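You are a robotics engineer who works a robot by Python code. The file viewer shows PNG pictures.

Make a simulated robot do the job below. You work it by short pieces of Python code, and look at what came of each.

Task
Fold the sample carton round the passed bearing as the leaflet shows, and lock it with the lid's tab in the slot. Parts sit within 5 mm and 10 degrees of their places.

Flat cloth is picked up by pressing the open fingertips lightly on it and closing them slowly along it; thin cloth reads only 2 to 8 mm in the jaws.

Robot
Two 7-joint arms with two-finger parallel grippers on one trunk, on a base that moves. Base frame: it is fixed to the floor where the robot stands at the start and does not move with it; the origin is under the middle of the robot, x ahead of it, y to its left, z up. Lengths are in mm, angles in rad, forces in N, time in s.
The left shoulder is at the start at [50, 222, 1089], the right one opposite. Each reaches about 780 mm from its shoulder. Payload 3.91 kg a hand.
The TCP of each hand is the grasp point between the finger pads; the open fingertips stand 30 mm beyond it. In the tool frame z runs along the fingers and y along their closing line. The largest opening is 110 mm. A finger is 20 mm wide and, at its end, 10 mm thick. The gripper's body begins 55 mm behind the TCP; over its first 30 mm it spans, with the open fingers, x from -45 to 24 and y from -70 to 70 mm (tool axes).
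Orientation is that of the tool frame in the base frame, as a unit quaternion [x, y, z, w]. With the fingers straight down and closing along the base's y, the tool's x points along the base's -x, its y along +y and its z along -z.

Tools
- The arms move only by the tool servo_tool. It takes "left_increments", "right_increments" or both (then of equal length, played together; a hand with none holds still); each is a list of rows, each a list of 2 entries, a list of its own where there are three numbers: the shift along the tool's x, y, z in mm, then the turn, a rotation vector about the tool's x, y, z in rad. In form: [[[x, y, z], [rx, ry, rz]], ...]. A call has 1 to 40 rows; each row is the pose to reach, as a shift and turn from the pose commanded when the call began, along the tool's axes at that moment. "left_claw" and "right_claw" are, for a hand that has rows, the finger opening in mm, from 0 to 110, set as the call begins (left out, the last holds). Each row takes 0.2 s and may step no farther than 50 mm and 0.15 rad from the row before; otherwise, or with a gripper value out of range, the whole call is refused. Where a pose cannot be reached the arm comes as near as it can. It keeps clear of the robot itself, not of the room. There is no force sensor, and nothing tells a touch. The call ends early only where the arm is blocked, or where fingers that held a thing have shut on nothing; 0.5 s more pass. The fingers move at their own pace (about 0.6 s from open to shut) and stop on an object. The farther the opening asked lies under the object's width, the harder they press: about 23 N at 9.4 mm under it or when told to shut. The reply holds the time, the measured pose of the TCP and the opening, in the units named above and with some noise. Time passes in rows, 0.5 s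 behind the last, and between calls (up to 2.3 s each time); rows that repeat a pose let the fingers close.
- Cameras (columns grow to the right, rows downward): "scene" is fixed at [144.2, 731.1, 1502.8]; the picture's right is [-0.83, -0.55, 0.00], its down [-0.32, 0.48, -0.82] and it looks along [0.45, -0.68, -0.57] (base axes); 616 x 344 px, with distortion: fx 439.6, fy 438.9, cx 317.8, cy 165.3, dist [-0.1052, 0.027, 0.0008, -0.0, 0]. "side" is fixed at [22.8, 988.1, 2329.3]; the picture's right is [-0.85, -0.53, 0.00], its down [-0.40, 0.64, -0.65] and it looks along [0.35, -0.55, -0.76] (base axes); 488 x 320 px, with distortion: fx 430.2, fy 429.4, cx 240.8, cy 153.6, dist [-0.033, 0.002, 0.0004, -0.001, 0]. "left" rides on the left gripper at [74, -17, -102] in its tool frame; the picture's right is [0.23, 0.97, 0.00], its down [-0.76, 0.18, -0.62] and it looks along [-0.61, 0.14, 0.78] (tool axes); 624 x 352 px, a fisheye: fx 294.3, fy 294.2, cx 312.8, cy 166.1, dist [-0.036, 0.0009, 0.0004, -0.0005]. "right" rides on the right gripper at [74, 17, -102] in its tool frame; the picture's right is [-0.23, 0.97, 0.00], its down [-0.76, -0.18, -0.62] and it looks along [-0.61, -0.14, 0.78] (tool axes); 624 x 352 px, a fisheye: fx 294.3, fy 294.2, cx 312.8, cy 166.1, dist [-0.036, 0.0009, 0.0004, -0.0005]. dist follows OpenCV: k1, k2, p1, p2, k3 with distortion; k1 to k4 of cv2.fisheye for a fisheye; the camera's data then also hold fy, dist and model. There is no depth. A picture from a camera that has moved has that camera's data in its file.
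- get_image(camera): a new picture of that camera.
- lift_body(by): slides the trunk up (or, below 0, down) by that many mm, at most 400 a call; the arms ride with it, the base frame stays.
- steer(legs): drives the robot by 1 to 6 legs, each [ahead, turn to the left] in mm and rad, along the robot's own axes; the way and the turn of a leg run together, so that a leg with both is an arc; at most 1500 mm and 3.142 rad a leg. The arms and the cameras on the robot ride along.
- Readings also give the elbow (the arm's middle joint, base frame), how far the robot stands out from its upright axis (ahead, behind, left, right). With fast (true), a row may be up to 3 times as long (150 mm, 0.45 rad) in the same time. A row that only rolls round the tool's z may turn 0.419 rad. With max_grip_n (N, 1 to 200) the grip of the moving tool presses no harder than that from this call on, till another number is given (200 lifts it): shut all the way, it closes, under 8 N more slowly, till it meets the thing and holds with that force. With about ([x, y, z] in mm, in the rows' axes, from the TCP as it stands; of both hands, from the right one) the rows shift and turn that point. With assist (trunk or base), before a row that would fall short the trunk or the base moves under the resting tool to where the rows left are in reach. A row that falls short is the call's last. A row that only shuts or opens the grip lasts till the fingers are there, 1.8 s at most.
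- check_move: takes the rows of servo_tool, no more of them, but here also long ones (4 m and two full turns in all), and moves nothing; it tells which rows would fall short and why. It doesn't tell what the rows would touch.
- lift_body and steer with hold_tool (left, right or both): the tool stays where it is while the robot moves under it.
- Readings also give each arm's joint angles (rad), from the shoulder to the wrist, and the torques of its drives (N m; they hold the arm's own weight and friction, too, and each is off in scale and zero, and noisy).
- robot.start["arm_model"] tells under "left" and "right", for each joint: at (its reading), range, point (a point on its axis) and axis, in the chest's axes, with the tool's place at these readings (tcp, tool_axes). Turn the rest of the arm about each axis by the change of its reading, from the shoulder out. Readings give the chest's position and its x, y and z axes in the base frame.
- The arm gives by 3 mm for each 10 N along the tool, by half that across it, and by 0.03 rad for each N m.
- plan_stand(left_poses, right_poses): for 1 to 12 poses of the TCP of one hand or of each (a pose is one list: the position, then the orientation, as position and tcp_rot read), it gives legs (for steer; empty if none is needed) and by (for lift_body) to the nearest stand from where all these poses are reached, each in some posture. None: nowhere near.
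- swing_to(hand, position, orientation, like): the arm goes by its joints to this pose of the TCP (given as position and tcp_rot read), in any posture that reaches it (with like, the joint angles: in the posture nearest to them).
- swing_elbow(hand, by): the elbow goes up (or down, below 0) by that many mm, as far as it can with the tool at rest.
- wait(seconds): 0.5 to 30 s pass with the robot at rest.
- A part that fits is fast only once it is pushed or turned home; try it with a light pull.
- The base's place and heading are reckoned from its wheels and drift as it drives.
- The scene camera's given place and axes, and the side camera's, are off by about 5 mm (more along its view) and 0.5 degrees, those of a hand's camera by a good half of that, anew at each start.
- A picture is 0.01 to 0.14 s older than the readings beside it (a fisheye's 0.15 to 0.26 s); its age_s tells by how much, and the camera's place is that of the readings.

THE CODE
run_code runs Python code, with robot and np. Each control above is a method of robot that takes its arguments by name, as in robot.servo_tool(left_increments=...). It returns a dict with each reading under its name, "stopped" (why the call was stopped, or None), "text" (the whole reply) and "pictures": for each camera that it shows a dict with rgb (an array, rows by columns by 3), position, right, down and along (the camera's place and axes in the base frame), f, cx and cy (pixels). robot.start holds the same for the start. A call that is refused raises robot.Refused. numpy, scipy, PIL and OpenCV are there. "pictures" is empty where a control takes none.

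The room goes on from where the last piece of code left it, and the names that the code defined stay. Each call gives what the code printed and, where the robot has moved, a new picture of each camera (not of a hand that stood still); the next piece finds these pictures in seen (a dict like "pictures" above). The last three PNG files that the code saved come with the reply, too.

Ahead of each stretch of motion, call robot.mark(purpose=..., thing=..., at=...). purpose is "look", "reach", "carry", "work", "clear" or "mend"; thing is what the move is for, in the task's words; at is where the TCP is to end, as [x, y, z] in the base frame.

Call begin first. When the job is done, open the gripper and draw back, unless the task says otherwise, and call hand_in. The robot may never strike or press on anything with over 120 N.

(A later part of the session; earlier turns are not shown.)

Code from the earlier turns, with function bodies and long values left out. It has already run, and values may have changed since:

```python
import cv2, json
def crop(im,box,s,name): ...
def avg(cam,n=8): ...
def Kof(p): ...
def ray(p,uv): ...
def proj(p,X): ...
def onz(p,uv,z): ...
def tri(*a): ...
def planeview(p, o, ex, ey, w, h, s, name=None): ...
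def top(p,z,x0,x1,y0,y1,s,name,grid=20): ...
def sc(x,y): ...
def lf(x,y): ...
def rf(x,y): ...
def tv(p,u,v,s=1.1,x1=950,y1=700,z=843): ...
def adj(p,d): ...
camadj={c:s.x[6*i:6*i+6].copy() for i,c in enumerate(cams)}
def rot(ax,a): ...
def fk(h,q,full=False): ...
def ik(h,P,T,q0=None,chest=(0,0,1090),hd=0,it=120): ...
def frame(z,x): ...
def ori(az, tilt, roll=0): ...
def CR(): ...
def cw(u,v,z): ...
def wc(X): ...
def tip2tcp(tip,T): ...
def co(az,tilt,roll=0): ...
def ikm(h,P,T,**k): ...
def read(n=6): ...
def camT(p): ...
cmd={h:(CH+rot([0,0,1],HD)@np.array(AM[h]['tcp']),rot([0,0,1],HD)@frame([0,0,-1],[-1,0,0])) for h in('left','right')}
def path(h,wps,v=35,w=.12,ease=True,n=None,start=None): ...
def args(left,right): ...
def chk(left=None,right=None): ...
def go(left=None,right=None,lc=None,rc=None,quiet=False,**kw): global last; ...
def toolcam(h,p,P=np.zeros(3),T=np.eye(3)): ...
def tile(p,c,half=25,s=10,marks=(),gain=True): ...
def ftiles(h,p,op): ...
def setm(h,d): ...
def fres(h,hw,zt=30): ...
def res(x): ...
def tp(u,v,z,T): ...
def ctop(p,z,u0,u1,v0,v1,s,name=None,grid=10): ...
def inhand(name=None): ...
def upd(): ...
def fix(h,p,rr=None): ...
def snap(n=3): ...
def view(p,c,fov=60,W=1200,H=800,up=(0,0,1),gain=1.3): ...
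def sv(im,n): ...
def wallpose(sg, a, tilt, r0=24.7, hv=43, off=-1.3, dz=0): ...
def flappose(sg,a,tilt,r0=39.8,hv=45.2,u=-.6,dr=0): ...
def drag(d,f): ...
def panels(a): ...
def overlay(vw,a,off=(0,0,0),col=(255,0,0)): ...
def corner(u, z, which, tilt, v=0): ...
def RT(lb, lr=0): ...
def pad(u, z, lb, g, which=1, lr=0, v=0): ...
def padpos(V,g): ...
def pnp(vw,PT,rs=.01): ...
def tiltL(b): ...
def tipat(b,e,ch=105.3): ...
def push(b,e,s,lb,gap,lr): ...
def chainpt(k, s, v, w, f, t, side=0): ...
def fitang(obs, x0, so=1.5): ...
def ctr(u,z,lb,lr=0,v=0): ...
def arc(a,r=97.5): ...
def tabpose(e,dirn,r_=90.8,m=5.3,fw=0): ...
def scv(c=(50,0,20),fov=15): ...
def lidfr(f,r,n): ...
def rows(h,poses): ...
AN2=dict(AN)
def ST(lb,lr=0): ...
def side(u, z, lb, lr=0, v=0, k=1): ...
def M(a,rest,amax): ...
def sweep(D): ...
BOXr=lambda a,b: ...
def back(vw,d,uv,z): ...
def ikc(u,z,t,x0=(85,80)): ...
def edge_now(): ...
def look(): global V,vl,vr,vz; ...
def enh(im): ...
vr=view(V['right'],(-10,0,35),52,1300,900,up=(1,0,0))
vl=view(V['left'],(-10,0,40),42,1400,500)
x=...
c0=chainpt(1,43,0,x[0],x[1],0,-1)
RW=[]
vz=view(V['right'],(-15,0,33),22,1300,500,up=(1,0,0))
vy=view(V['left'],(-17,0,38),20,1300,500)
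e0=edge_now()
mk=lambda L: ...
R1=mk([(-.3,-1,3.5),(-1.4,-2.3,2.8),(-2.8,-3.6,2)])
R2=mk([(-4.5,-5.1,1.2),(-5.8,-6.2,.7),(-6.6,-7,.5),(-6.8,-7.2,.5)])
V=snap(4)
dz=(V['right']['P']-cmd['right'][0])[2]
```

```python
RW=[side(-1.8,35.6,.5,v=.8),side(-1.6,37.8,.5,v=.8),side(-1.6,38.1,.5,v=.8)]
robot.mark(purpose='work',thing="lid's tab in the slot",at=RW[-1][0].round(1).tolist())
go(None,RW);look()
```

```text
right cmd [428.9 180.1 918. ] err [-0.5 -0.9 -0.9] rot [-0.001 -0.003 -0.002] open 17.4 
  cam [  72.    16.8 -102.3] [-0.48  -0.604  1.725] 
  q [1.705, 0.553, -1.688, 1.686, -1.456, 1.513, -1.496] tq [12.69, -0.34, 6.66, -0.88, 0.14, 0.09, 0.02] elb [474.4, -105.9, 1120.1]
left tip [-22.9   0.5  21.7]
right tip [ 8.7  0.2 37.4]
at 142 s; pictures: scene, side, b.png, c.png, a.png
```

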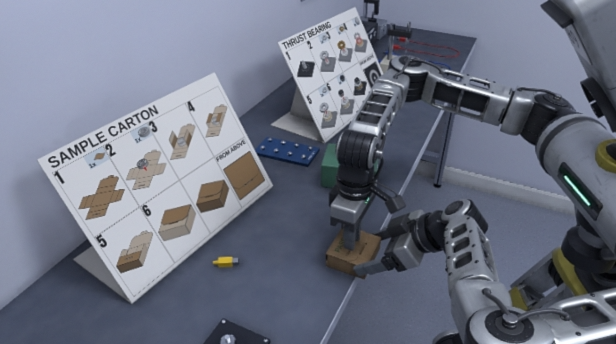

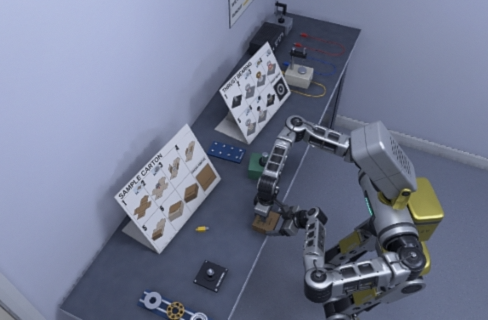

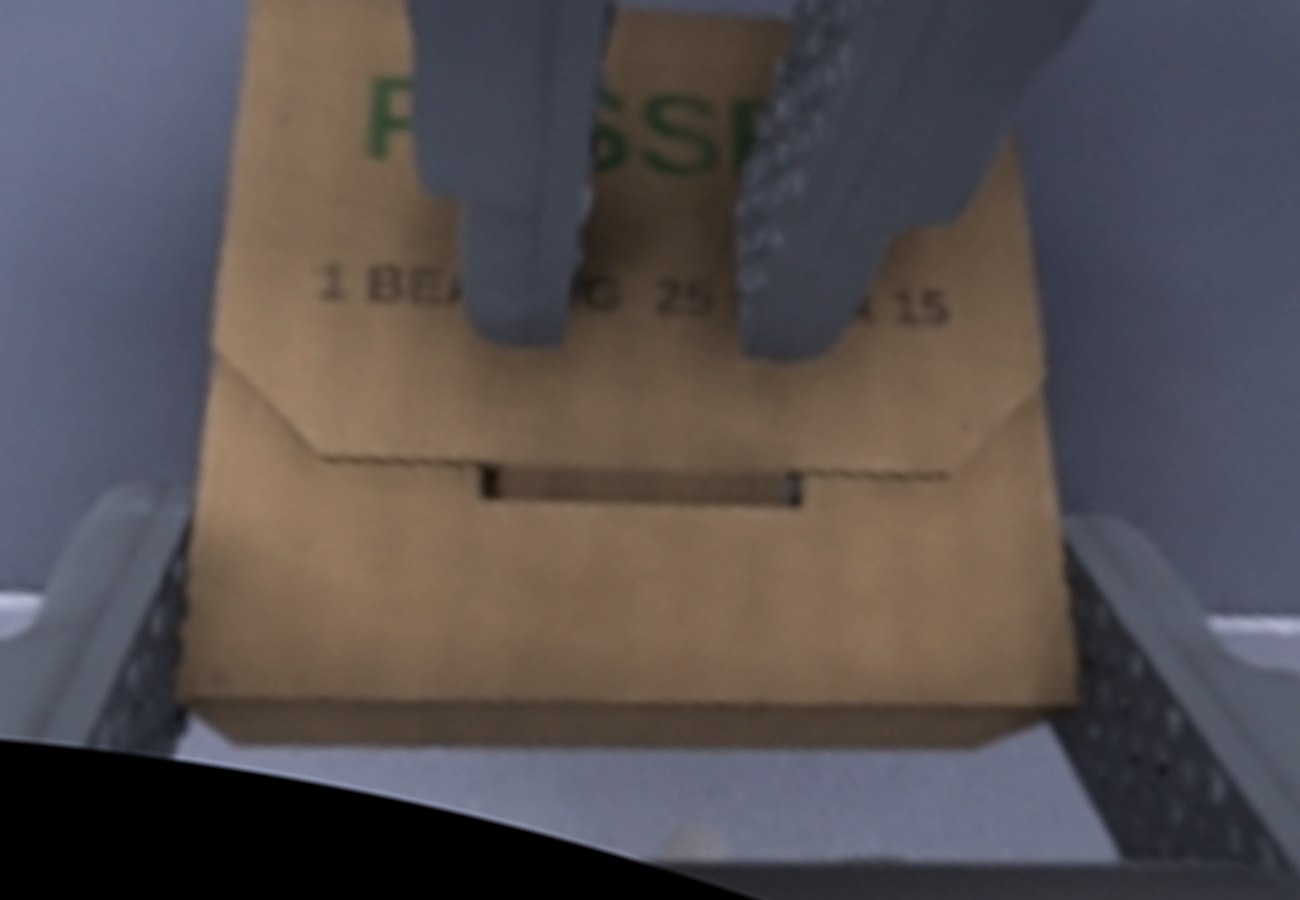

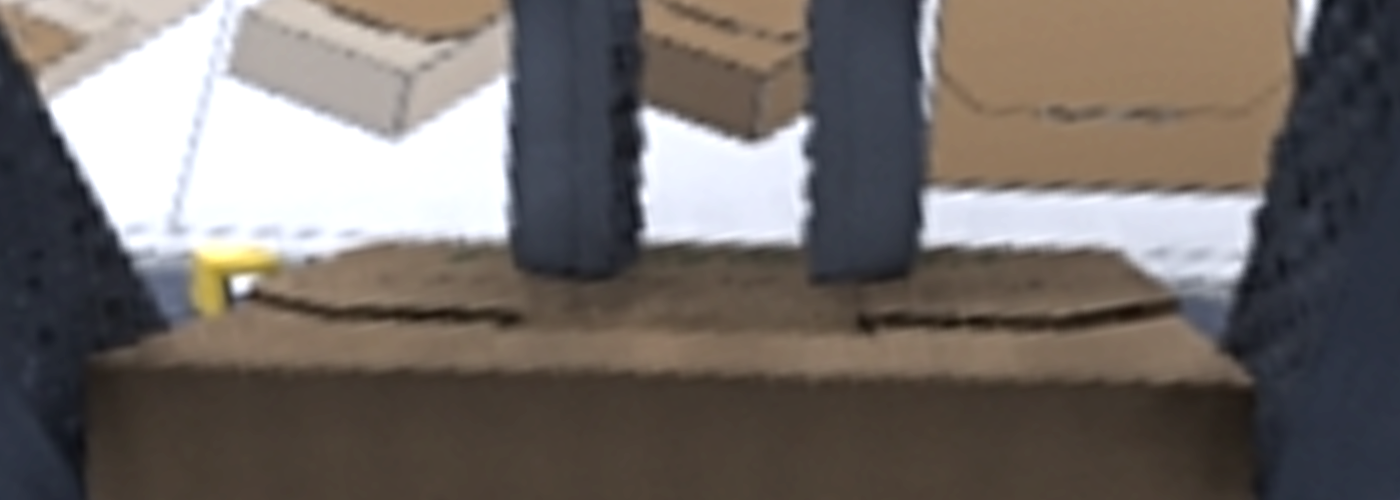

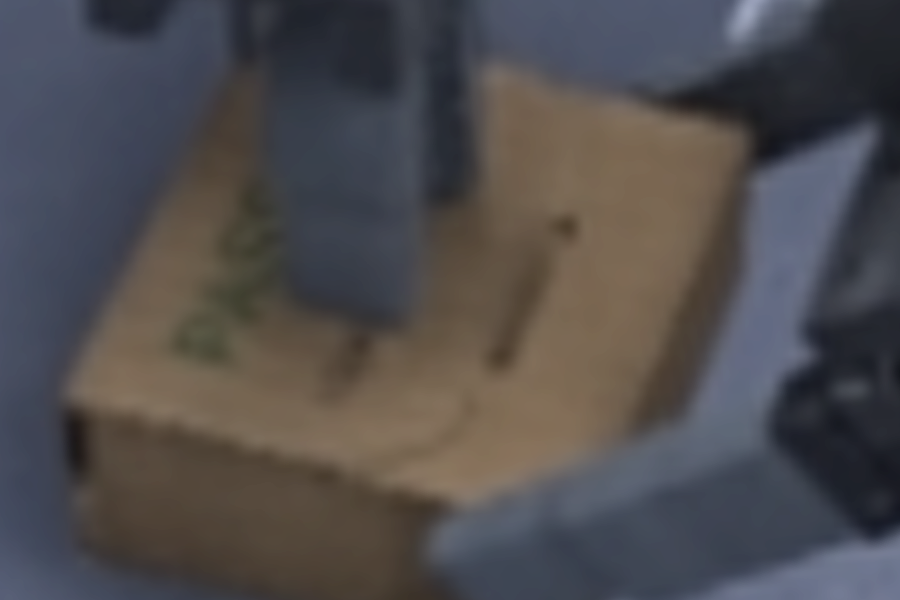

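```python
p0=adj(robot.start['pictures']['scene'],camadj['scene'])
a=ctop(p0,0,-80,300,-180,180,2,grid=20);b=ctop(adj(avg('scene',4),camadj['scene']),0,-80,300,-180,180,2,grid=20)
sv(np.hstack([a,b]),'a.png');print(wc(cmd['left'][0]),(CR().T@cmd['left'][1]).round(3))
```

```text
[-43.494   0.5    40.574] [[-0.669 -0.     0.743]
 [ 0.     1.     0.   ]
 [-0.743  0.    -0.669]]
at 142 s; pictures: a.png
```

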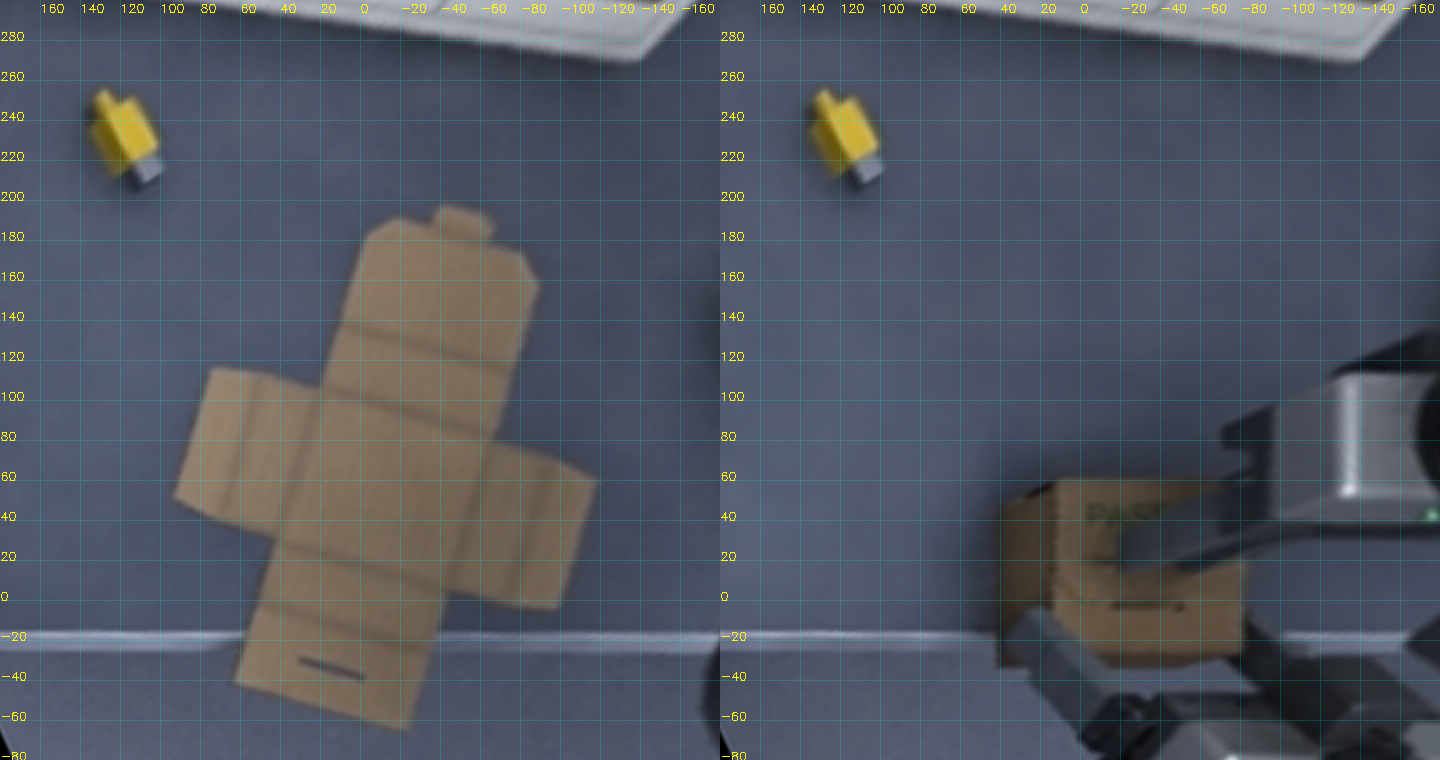

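```python
PL,TL=cmd['left']
Ls=[(PL,TL)]+path('left',[(PL+CR()@np.array([49,-8,.3]),TL)],n=9)
Rs=path('right',[side(8,62,2,v=-2),side(45,115,4,v=-40),side(75,150,4,v=-90)],n=10)
t=chk(Ls,Rs)
if t.count('every')>=1 and 'short' not in t:
    robot.mark(purpose='carry',thing='sample carton',at=Ls[-1][0].round(1).tolist())
    go(Ls,Rs,rc=70)
    V=snap()
    sv(view(V['right'],(50,-8,30),40,1100,900,up=(1,0,0))['rgb'],'b.png')
    sv(view(V['left'],(40,-8,25),50,1400,700)['rgb'],'c.png')
    sv(scv((50,-8,25),9)['rgb'],'a.png')
```

```text
every row is in reach
left cmd [427.  171.4 890.9] err [-1.4 -0.3  0.9] rot [-0.    -0.001  0.005] open 89.3 
  cam [  73.4  -18.5 -102.2] [-0.568 -0.45   1.286] 
  q [1.559, 0.112, -1.789, 1.831, -2.499, 1.164, -1.655] tq [12.21, -1.69, 6.46, 0.23, -0.83, 0.08, 0.01] elb [131.1, 385.5, 1079.0]
right cmd [ 519.9  101.8 1029.2] err [-0.3 -0.8  0.7] rot [ 0.001 -0.002  0.002] open 70.2 
  cam [  72.8   17.  -103.4] [-0.482 -0.602  1.724] 
  q [1.88, 0.761, -1.597, 1.501, -1.29, 1.789, -1.847] tq [12.15, -1.49, 6.11, -1.19, 0.09, 0.15, 0.04] elb [472.4, -172.8, 1156.9]
left tip [27.  -8.1 21.5]
right tip [ 85.2 -90.3 150.1]
at 144 s; pictures: scene, right, left, side, b.png, c.png, a.png
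```

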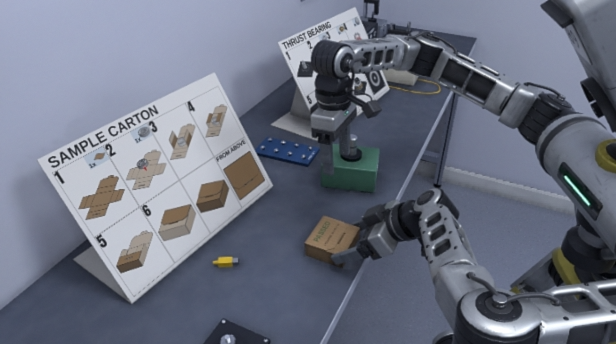

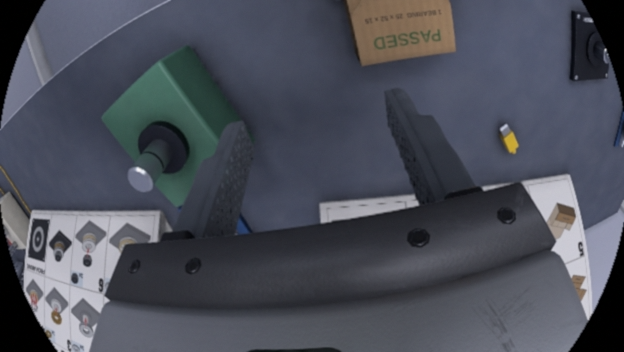

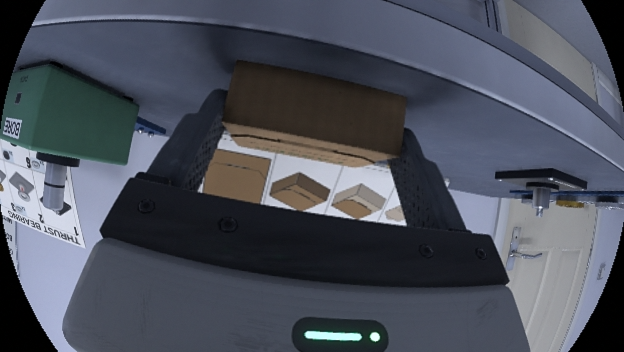

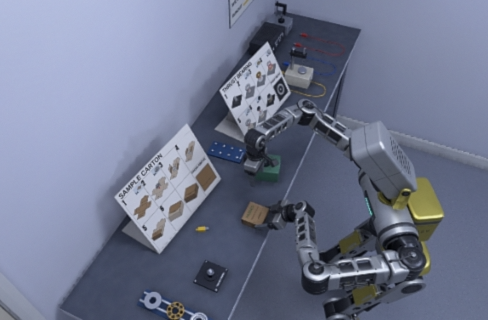

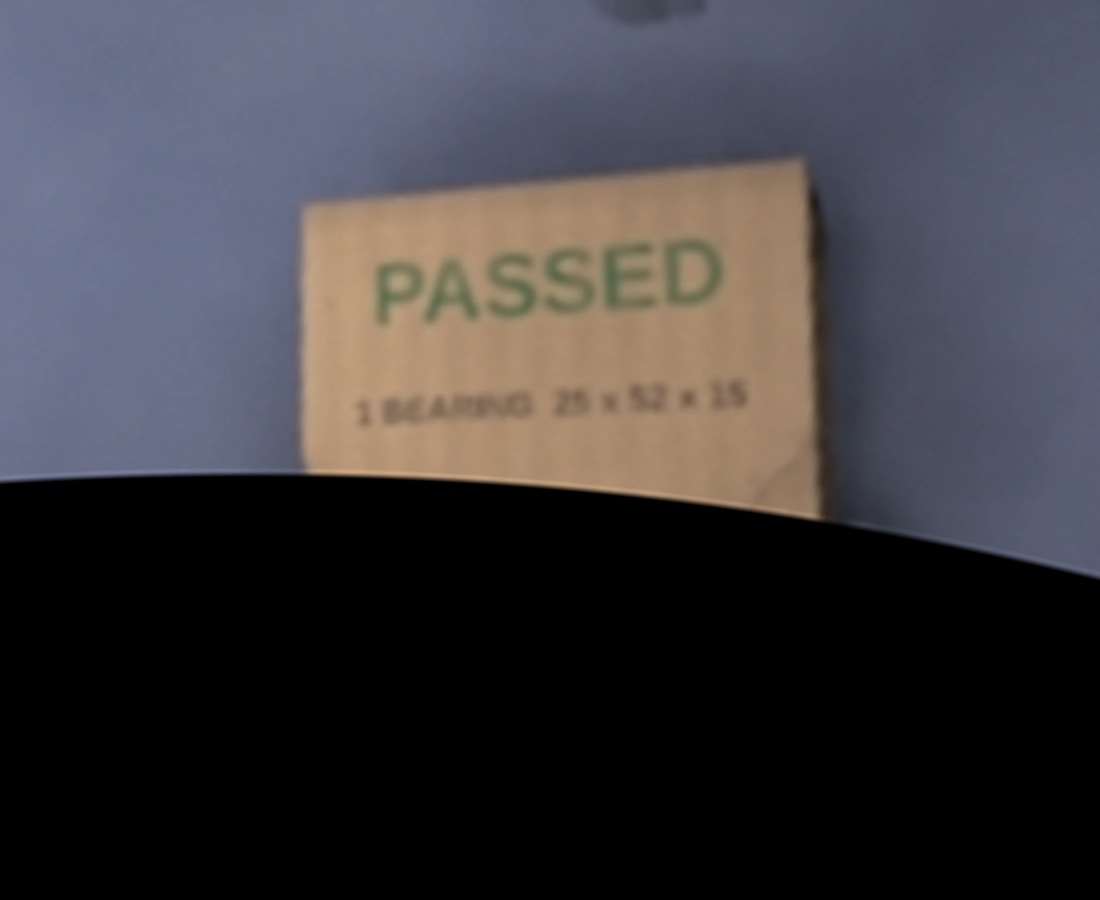

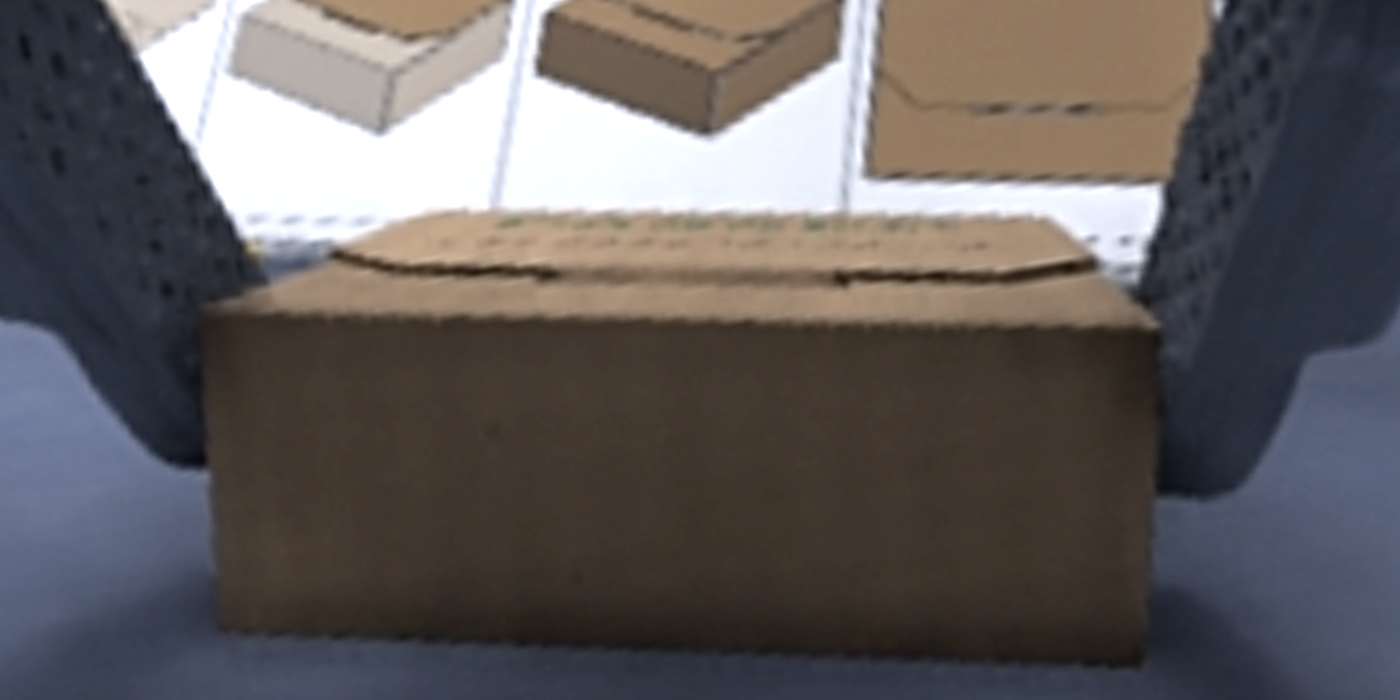

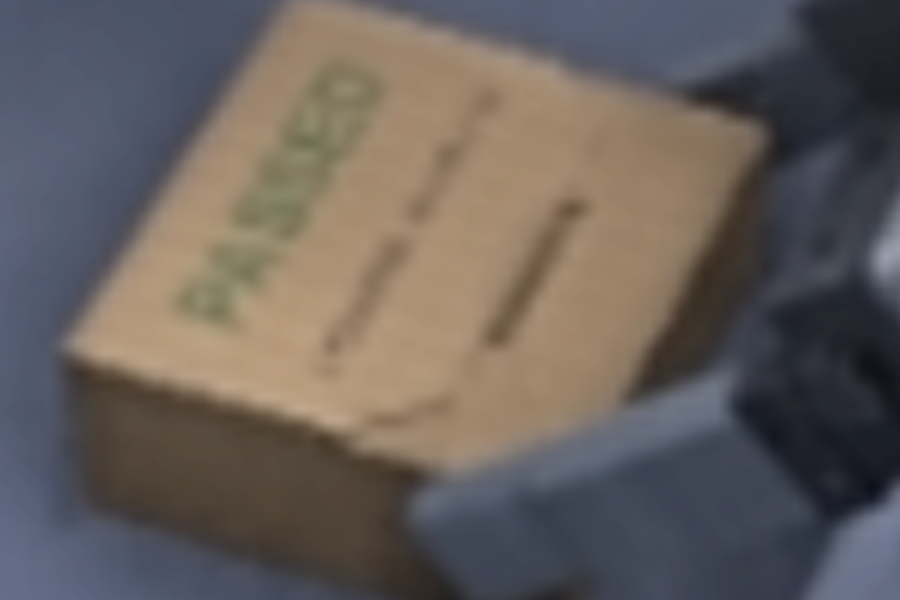

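```python
PL,TL=cmd['left']
s0=(PL-1.0*TL[:,2],TL)
Ls=[s0]+path('left',[(PL-35*TL[:,2],TL),tp(-35,-5,95,co(0,30))],n=8,start=s0)
t=chk(Ls,None)
if t.startswith('every'):
    robot.mark(purpose='clear',thing='sample carton',at=Ls[-1][0].round(1).tolist())
    go(Ls,None,lc=110)
    V=snap(6)
    vl=view(V['left'],(45,-8,25),36,1300,900);sv(vl['rgb'],'c.png')
    vr=view(V['right'],(65,-8,30),32,1100,600,up=(1,0,0));sv(vr['rgb'],'b.png')
    s_=scv((54,-9,20),10);AN2.update(B=90,Bf=90,F=90,Ff=90,tab=90)
    sv(np.hstack([s_['rgb'],overlay(s_,AN2,(53.8,-9.8,-.5))]),'a.png')
```

```text
every row is in reach
left cmd [371.8 165.7 971. ] err [-0.1 -0.3  1.1] rot [-0.002 -0.     0.   ] open 109.9 
  cam [  74.3  -16.9 -104.5] [-0.566 -0.45   1.285] 
  q [1.752, 0.161, -1.573, 1.89, -1.888, 1.365, -1.874] tq [11.6, -0.93, 6.67, -0.86, -0.45, -0.19, -0.04] elb [120.4, 395.0, 1142.6]
left tip [-35.6  -5.3  96.3]
right tip [ 85.2 -90.5 150.2]
at 146 s; pictures: scene, left, side, c.png, b.png, a.png
```

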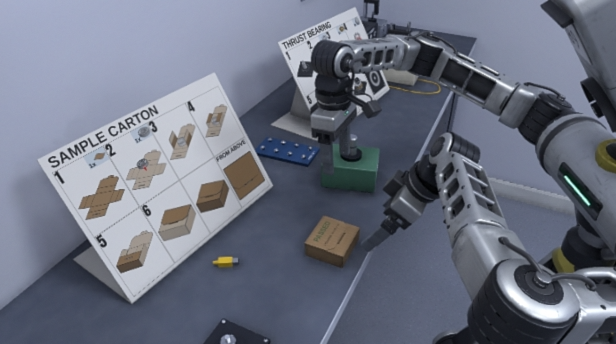

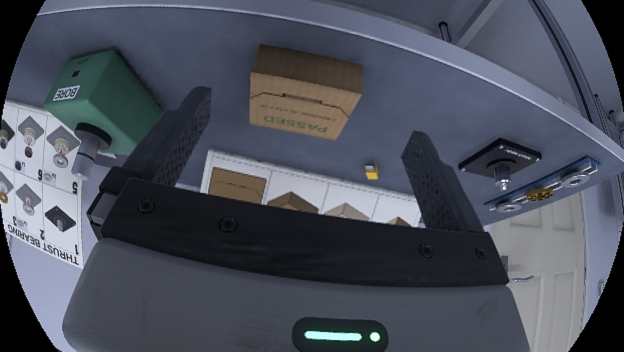

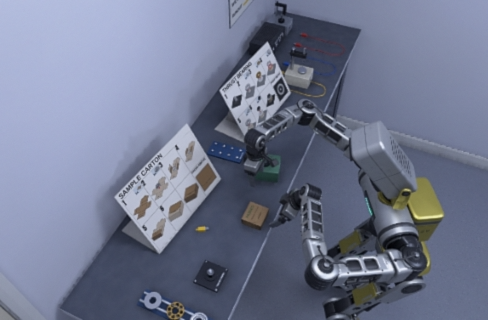

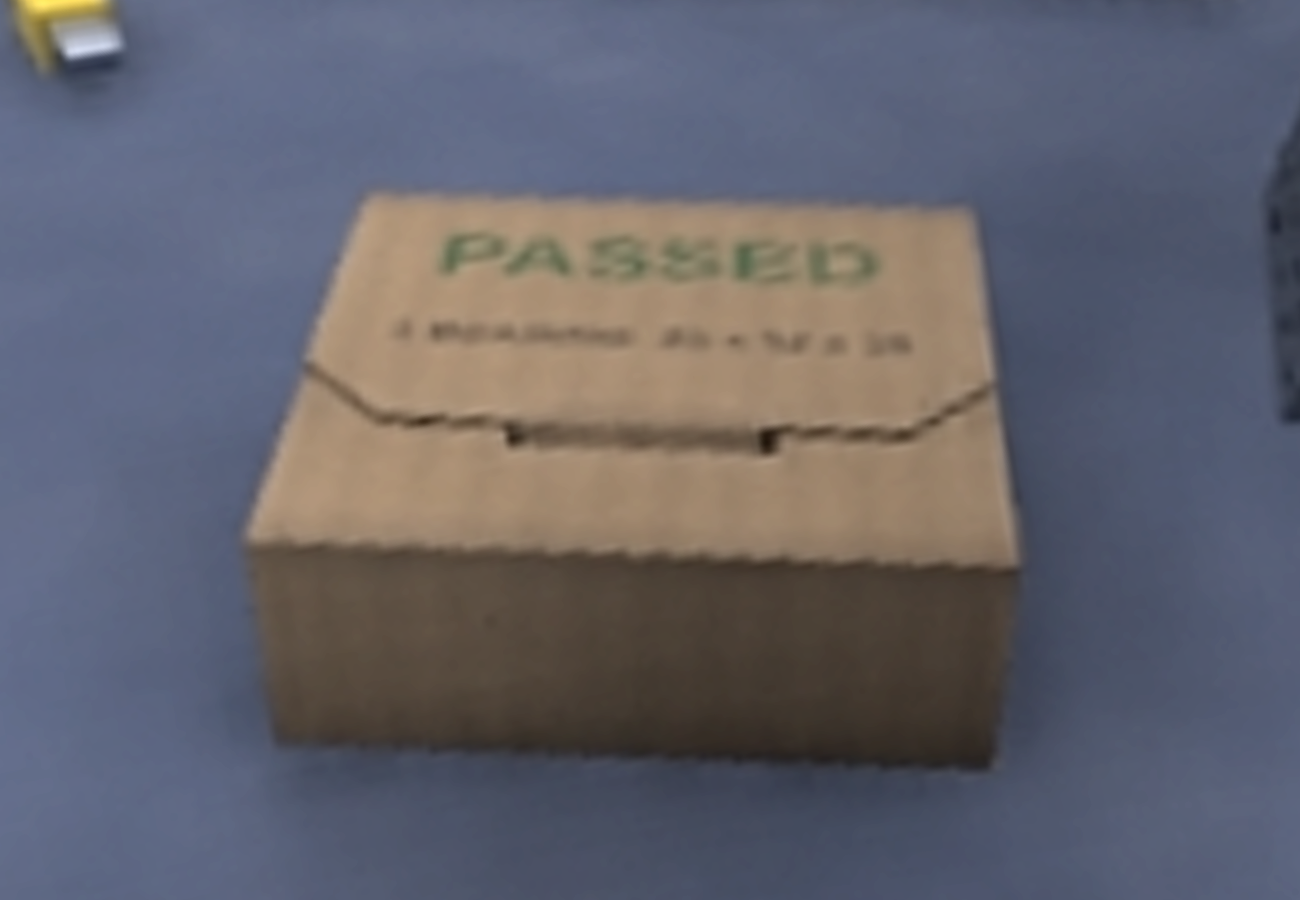

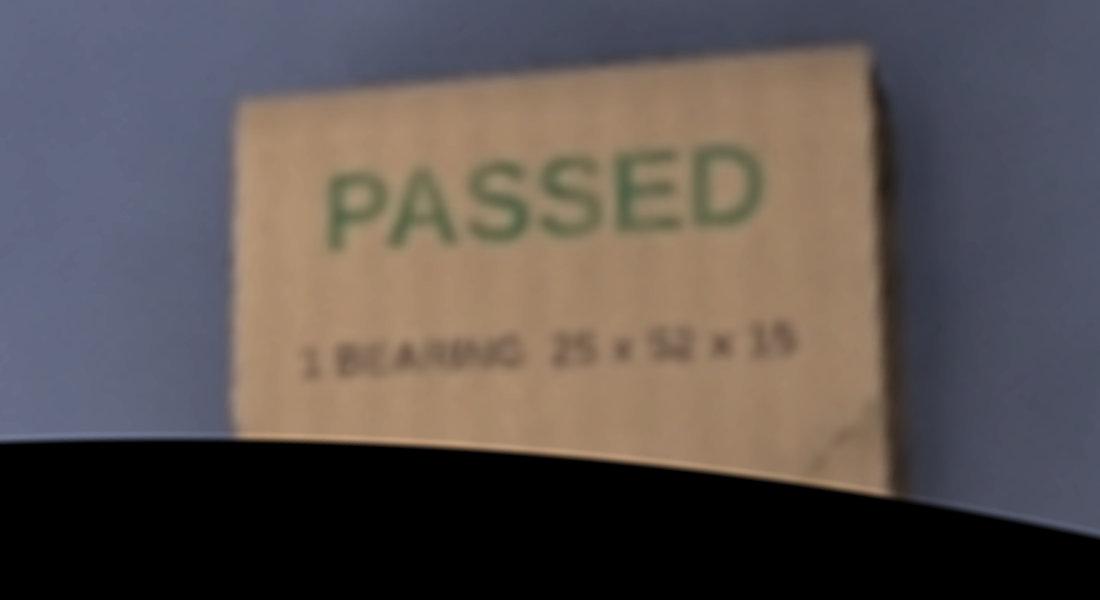

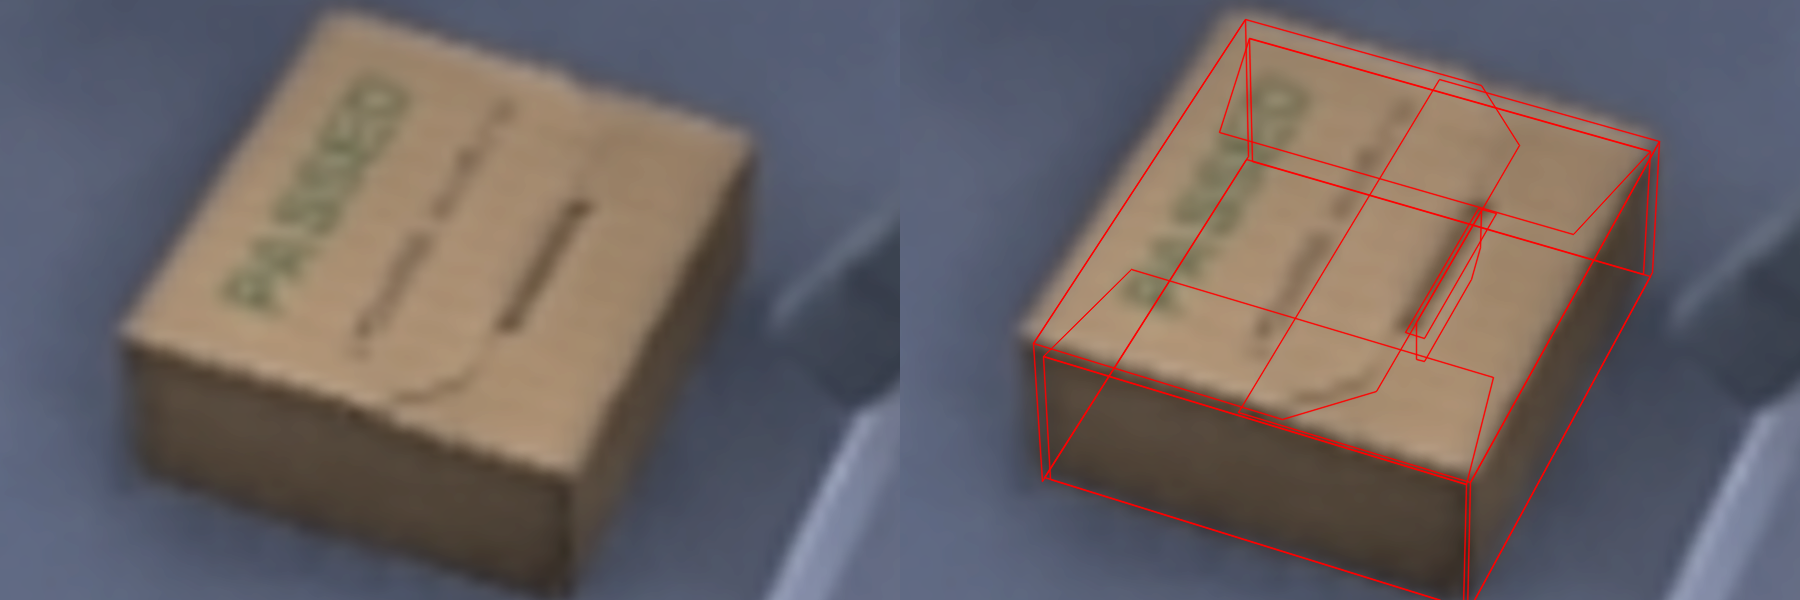

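```python
b0=avg('left',6)['rgb'];sA=s_['rgb']
robot.wait(seconds=6)
b1=avg('left',6)['rgb'];sB=scv((54,-9,20),10)['rgb']
up_=lambda im:cv2.resize(im[30:150,235:380],None,fx=6,fy=6,interpolation=cv2.INTER_CUBIC)
sv(np.hstack([up_(b0),up_(b1)]),'a.png')
sc=avg('scene',8)['rgb']
sv(np.hstack([cv2.resize(sc[70:310,30:280],(625,600),interpolation=cv2.INTER_CUBIC),sB]),'b.png')
sv(cv2.resize(np.hstack([robot.start['pictures']['side']['rgb'],avg('side',6)['rgb']]),None,fx=1.8,fy=1.8,interpolation=cv2.INTER_CUBIC),'c.png')
```

```text
at 152 s; pictures: scene, side, a.png, b.png, c.png
```

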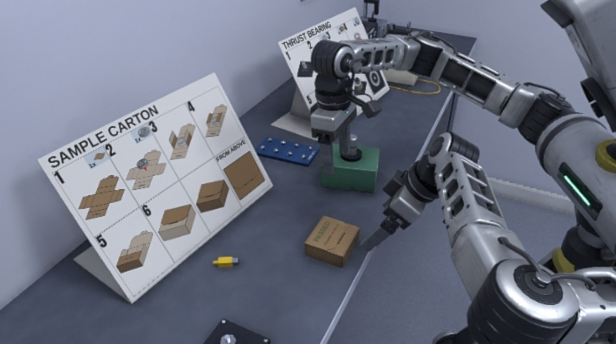

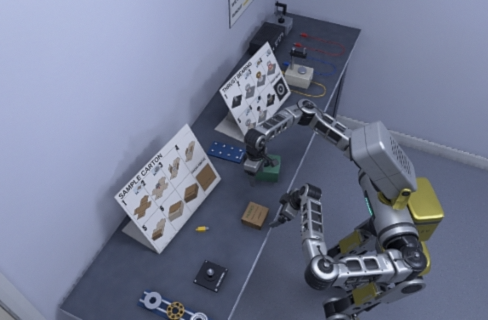

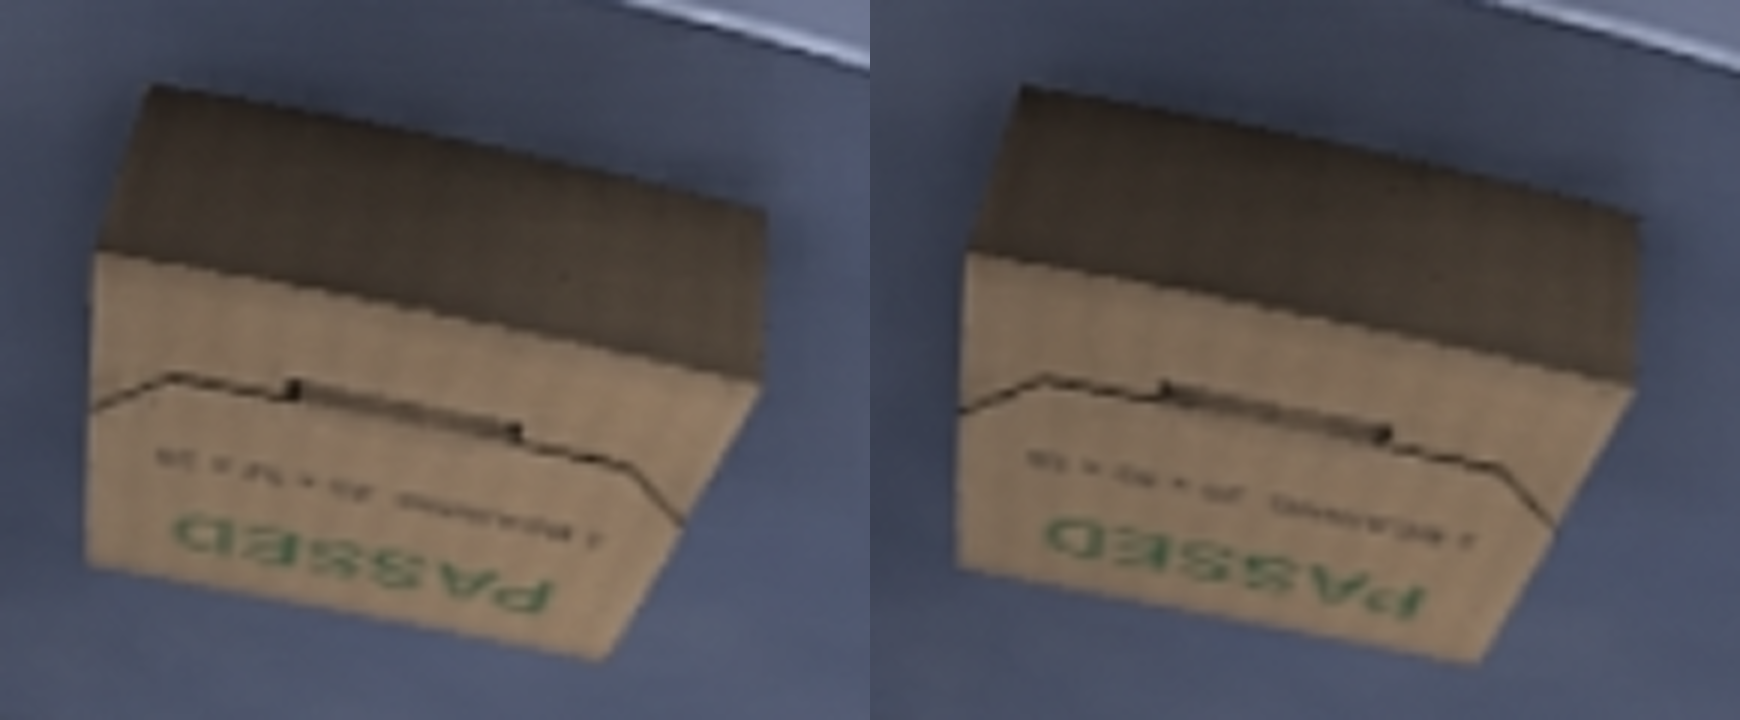

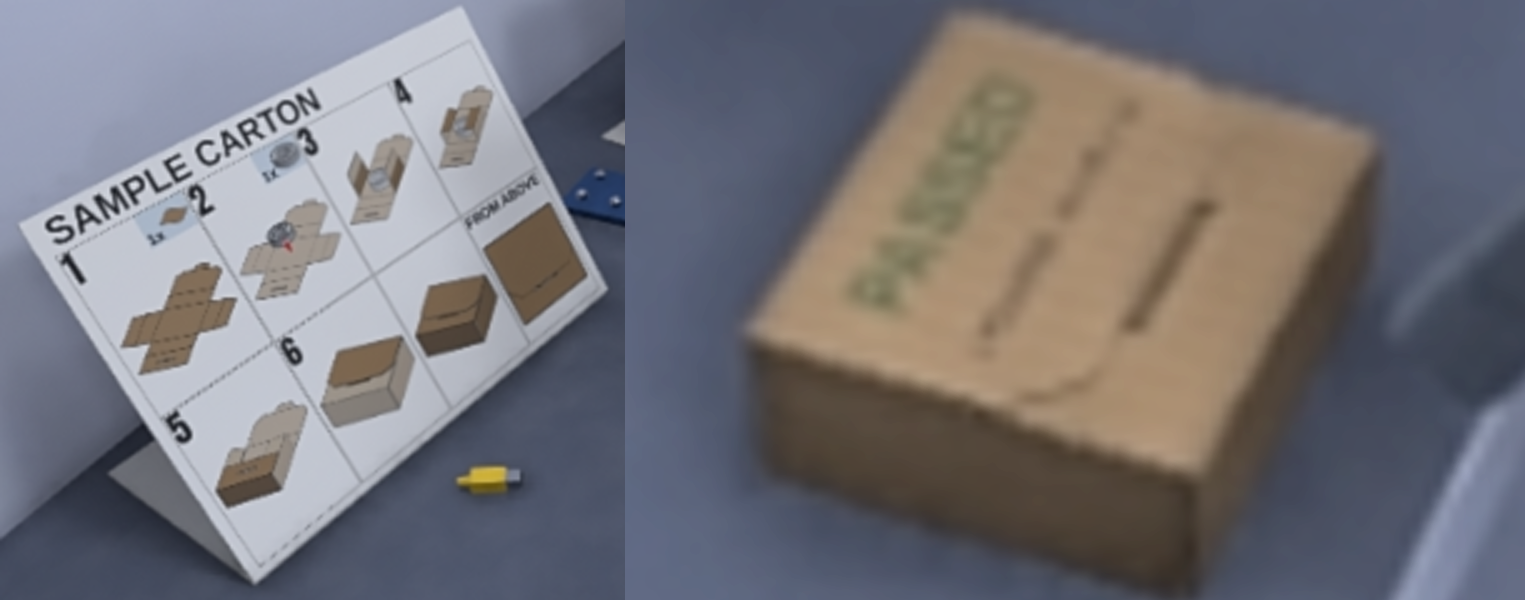

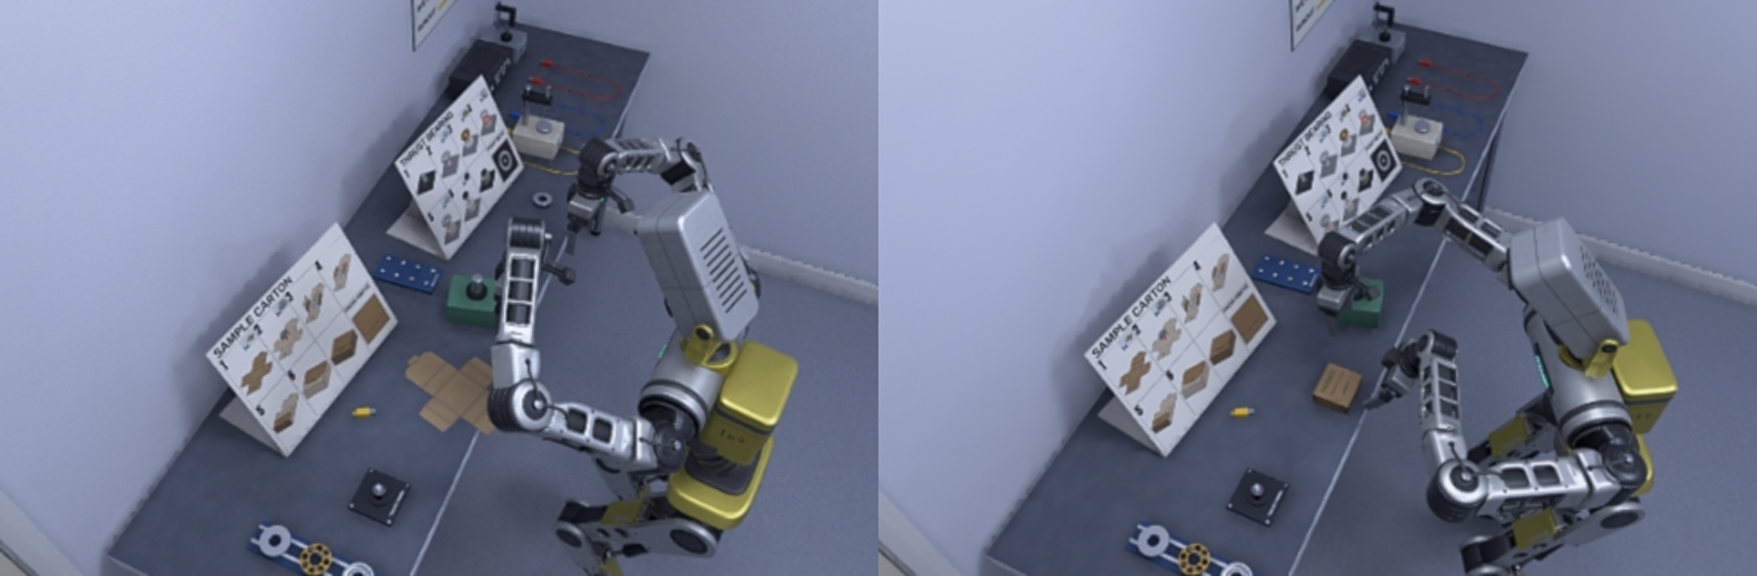

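Request:
hand_in()

```text
Handed in.
```

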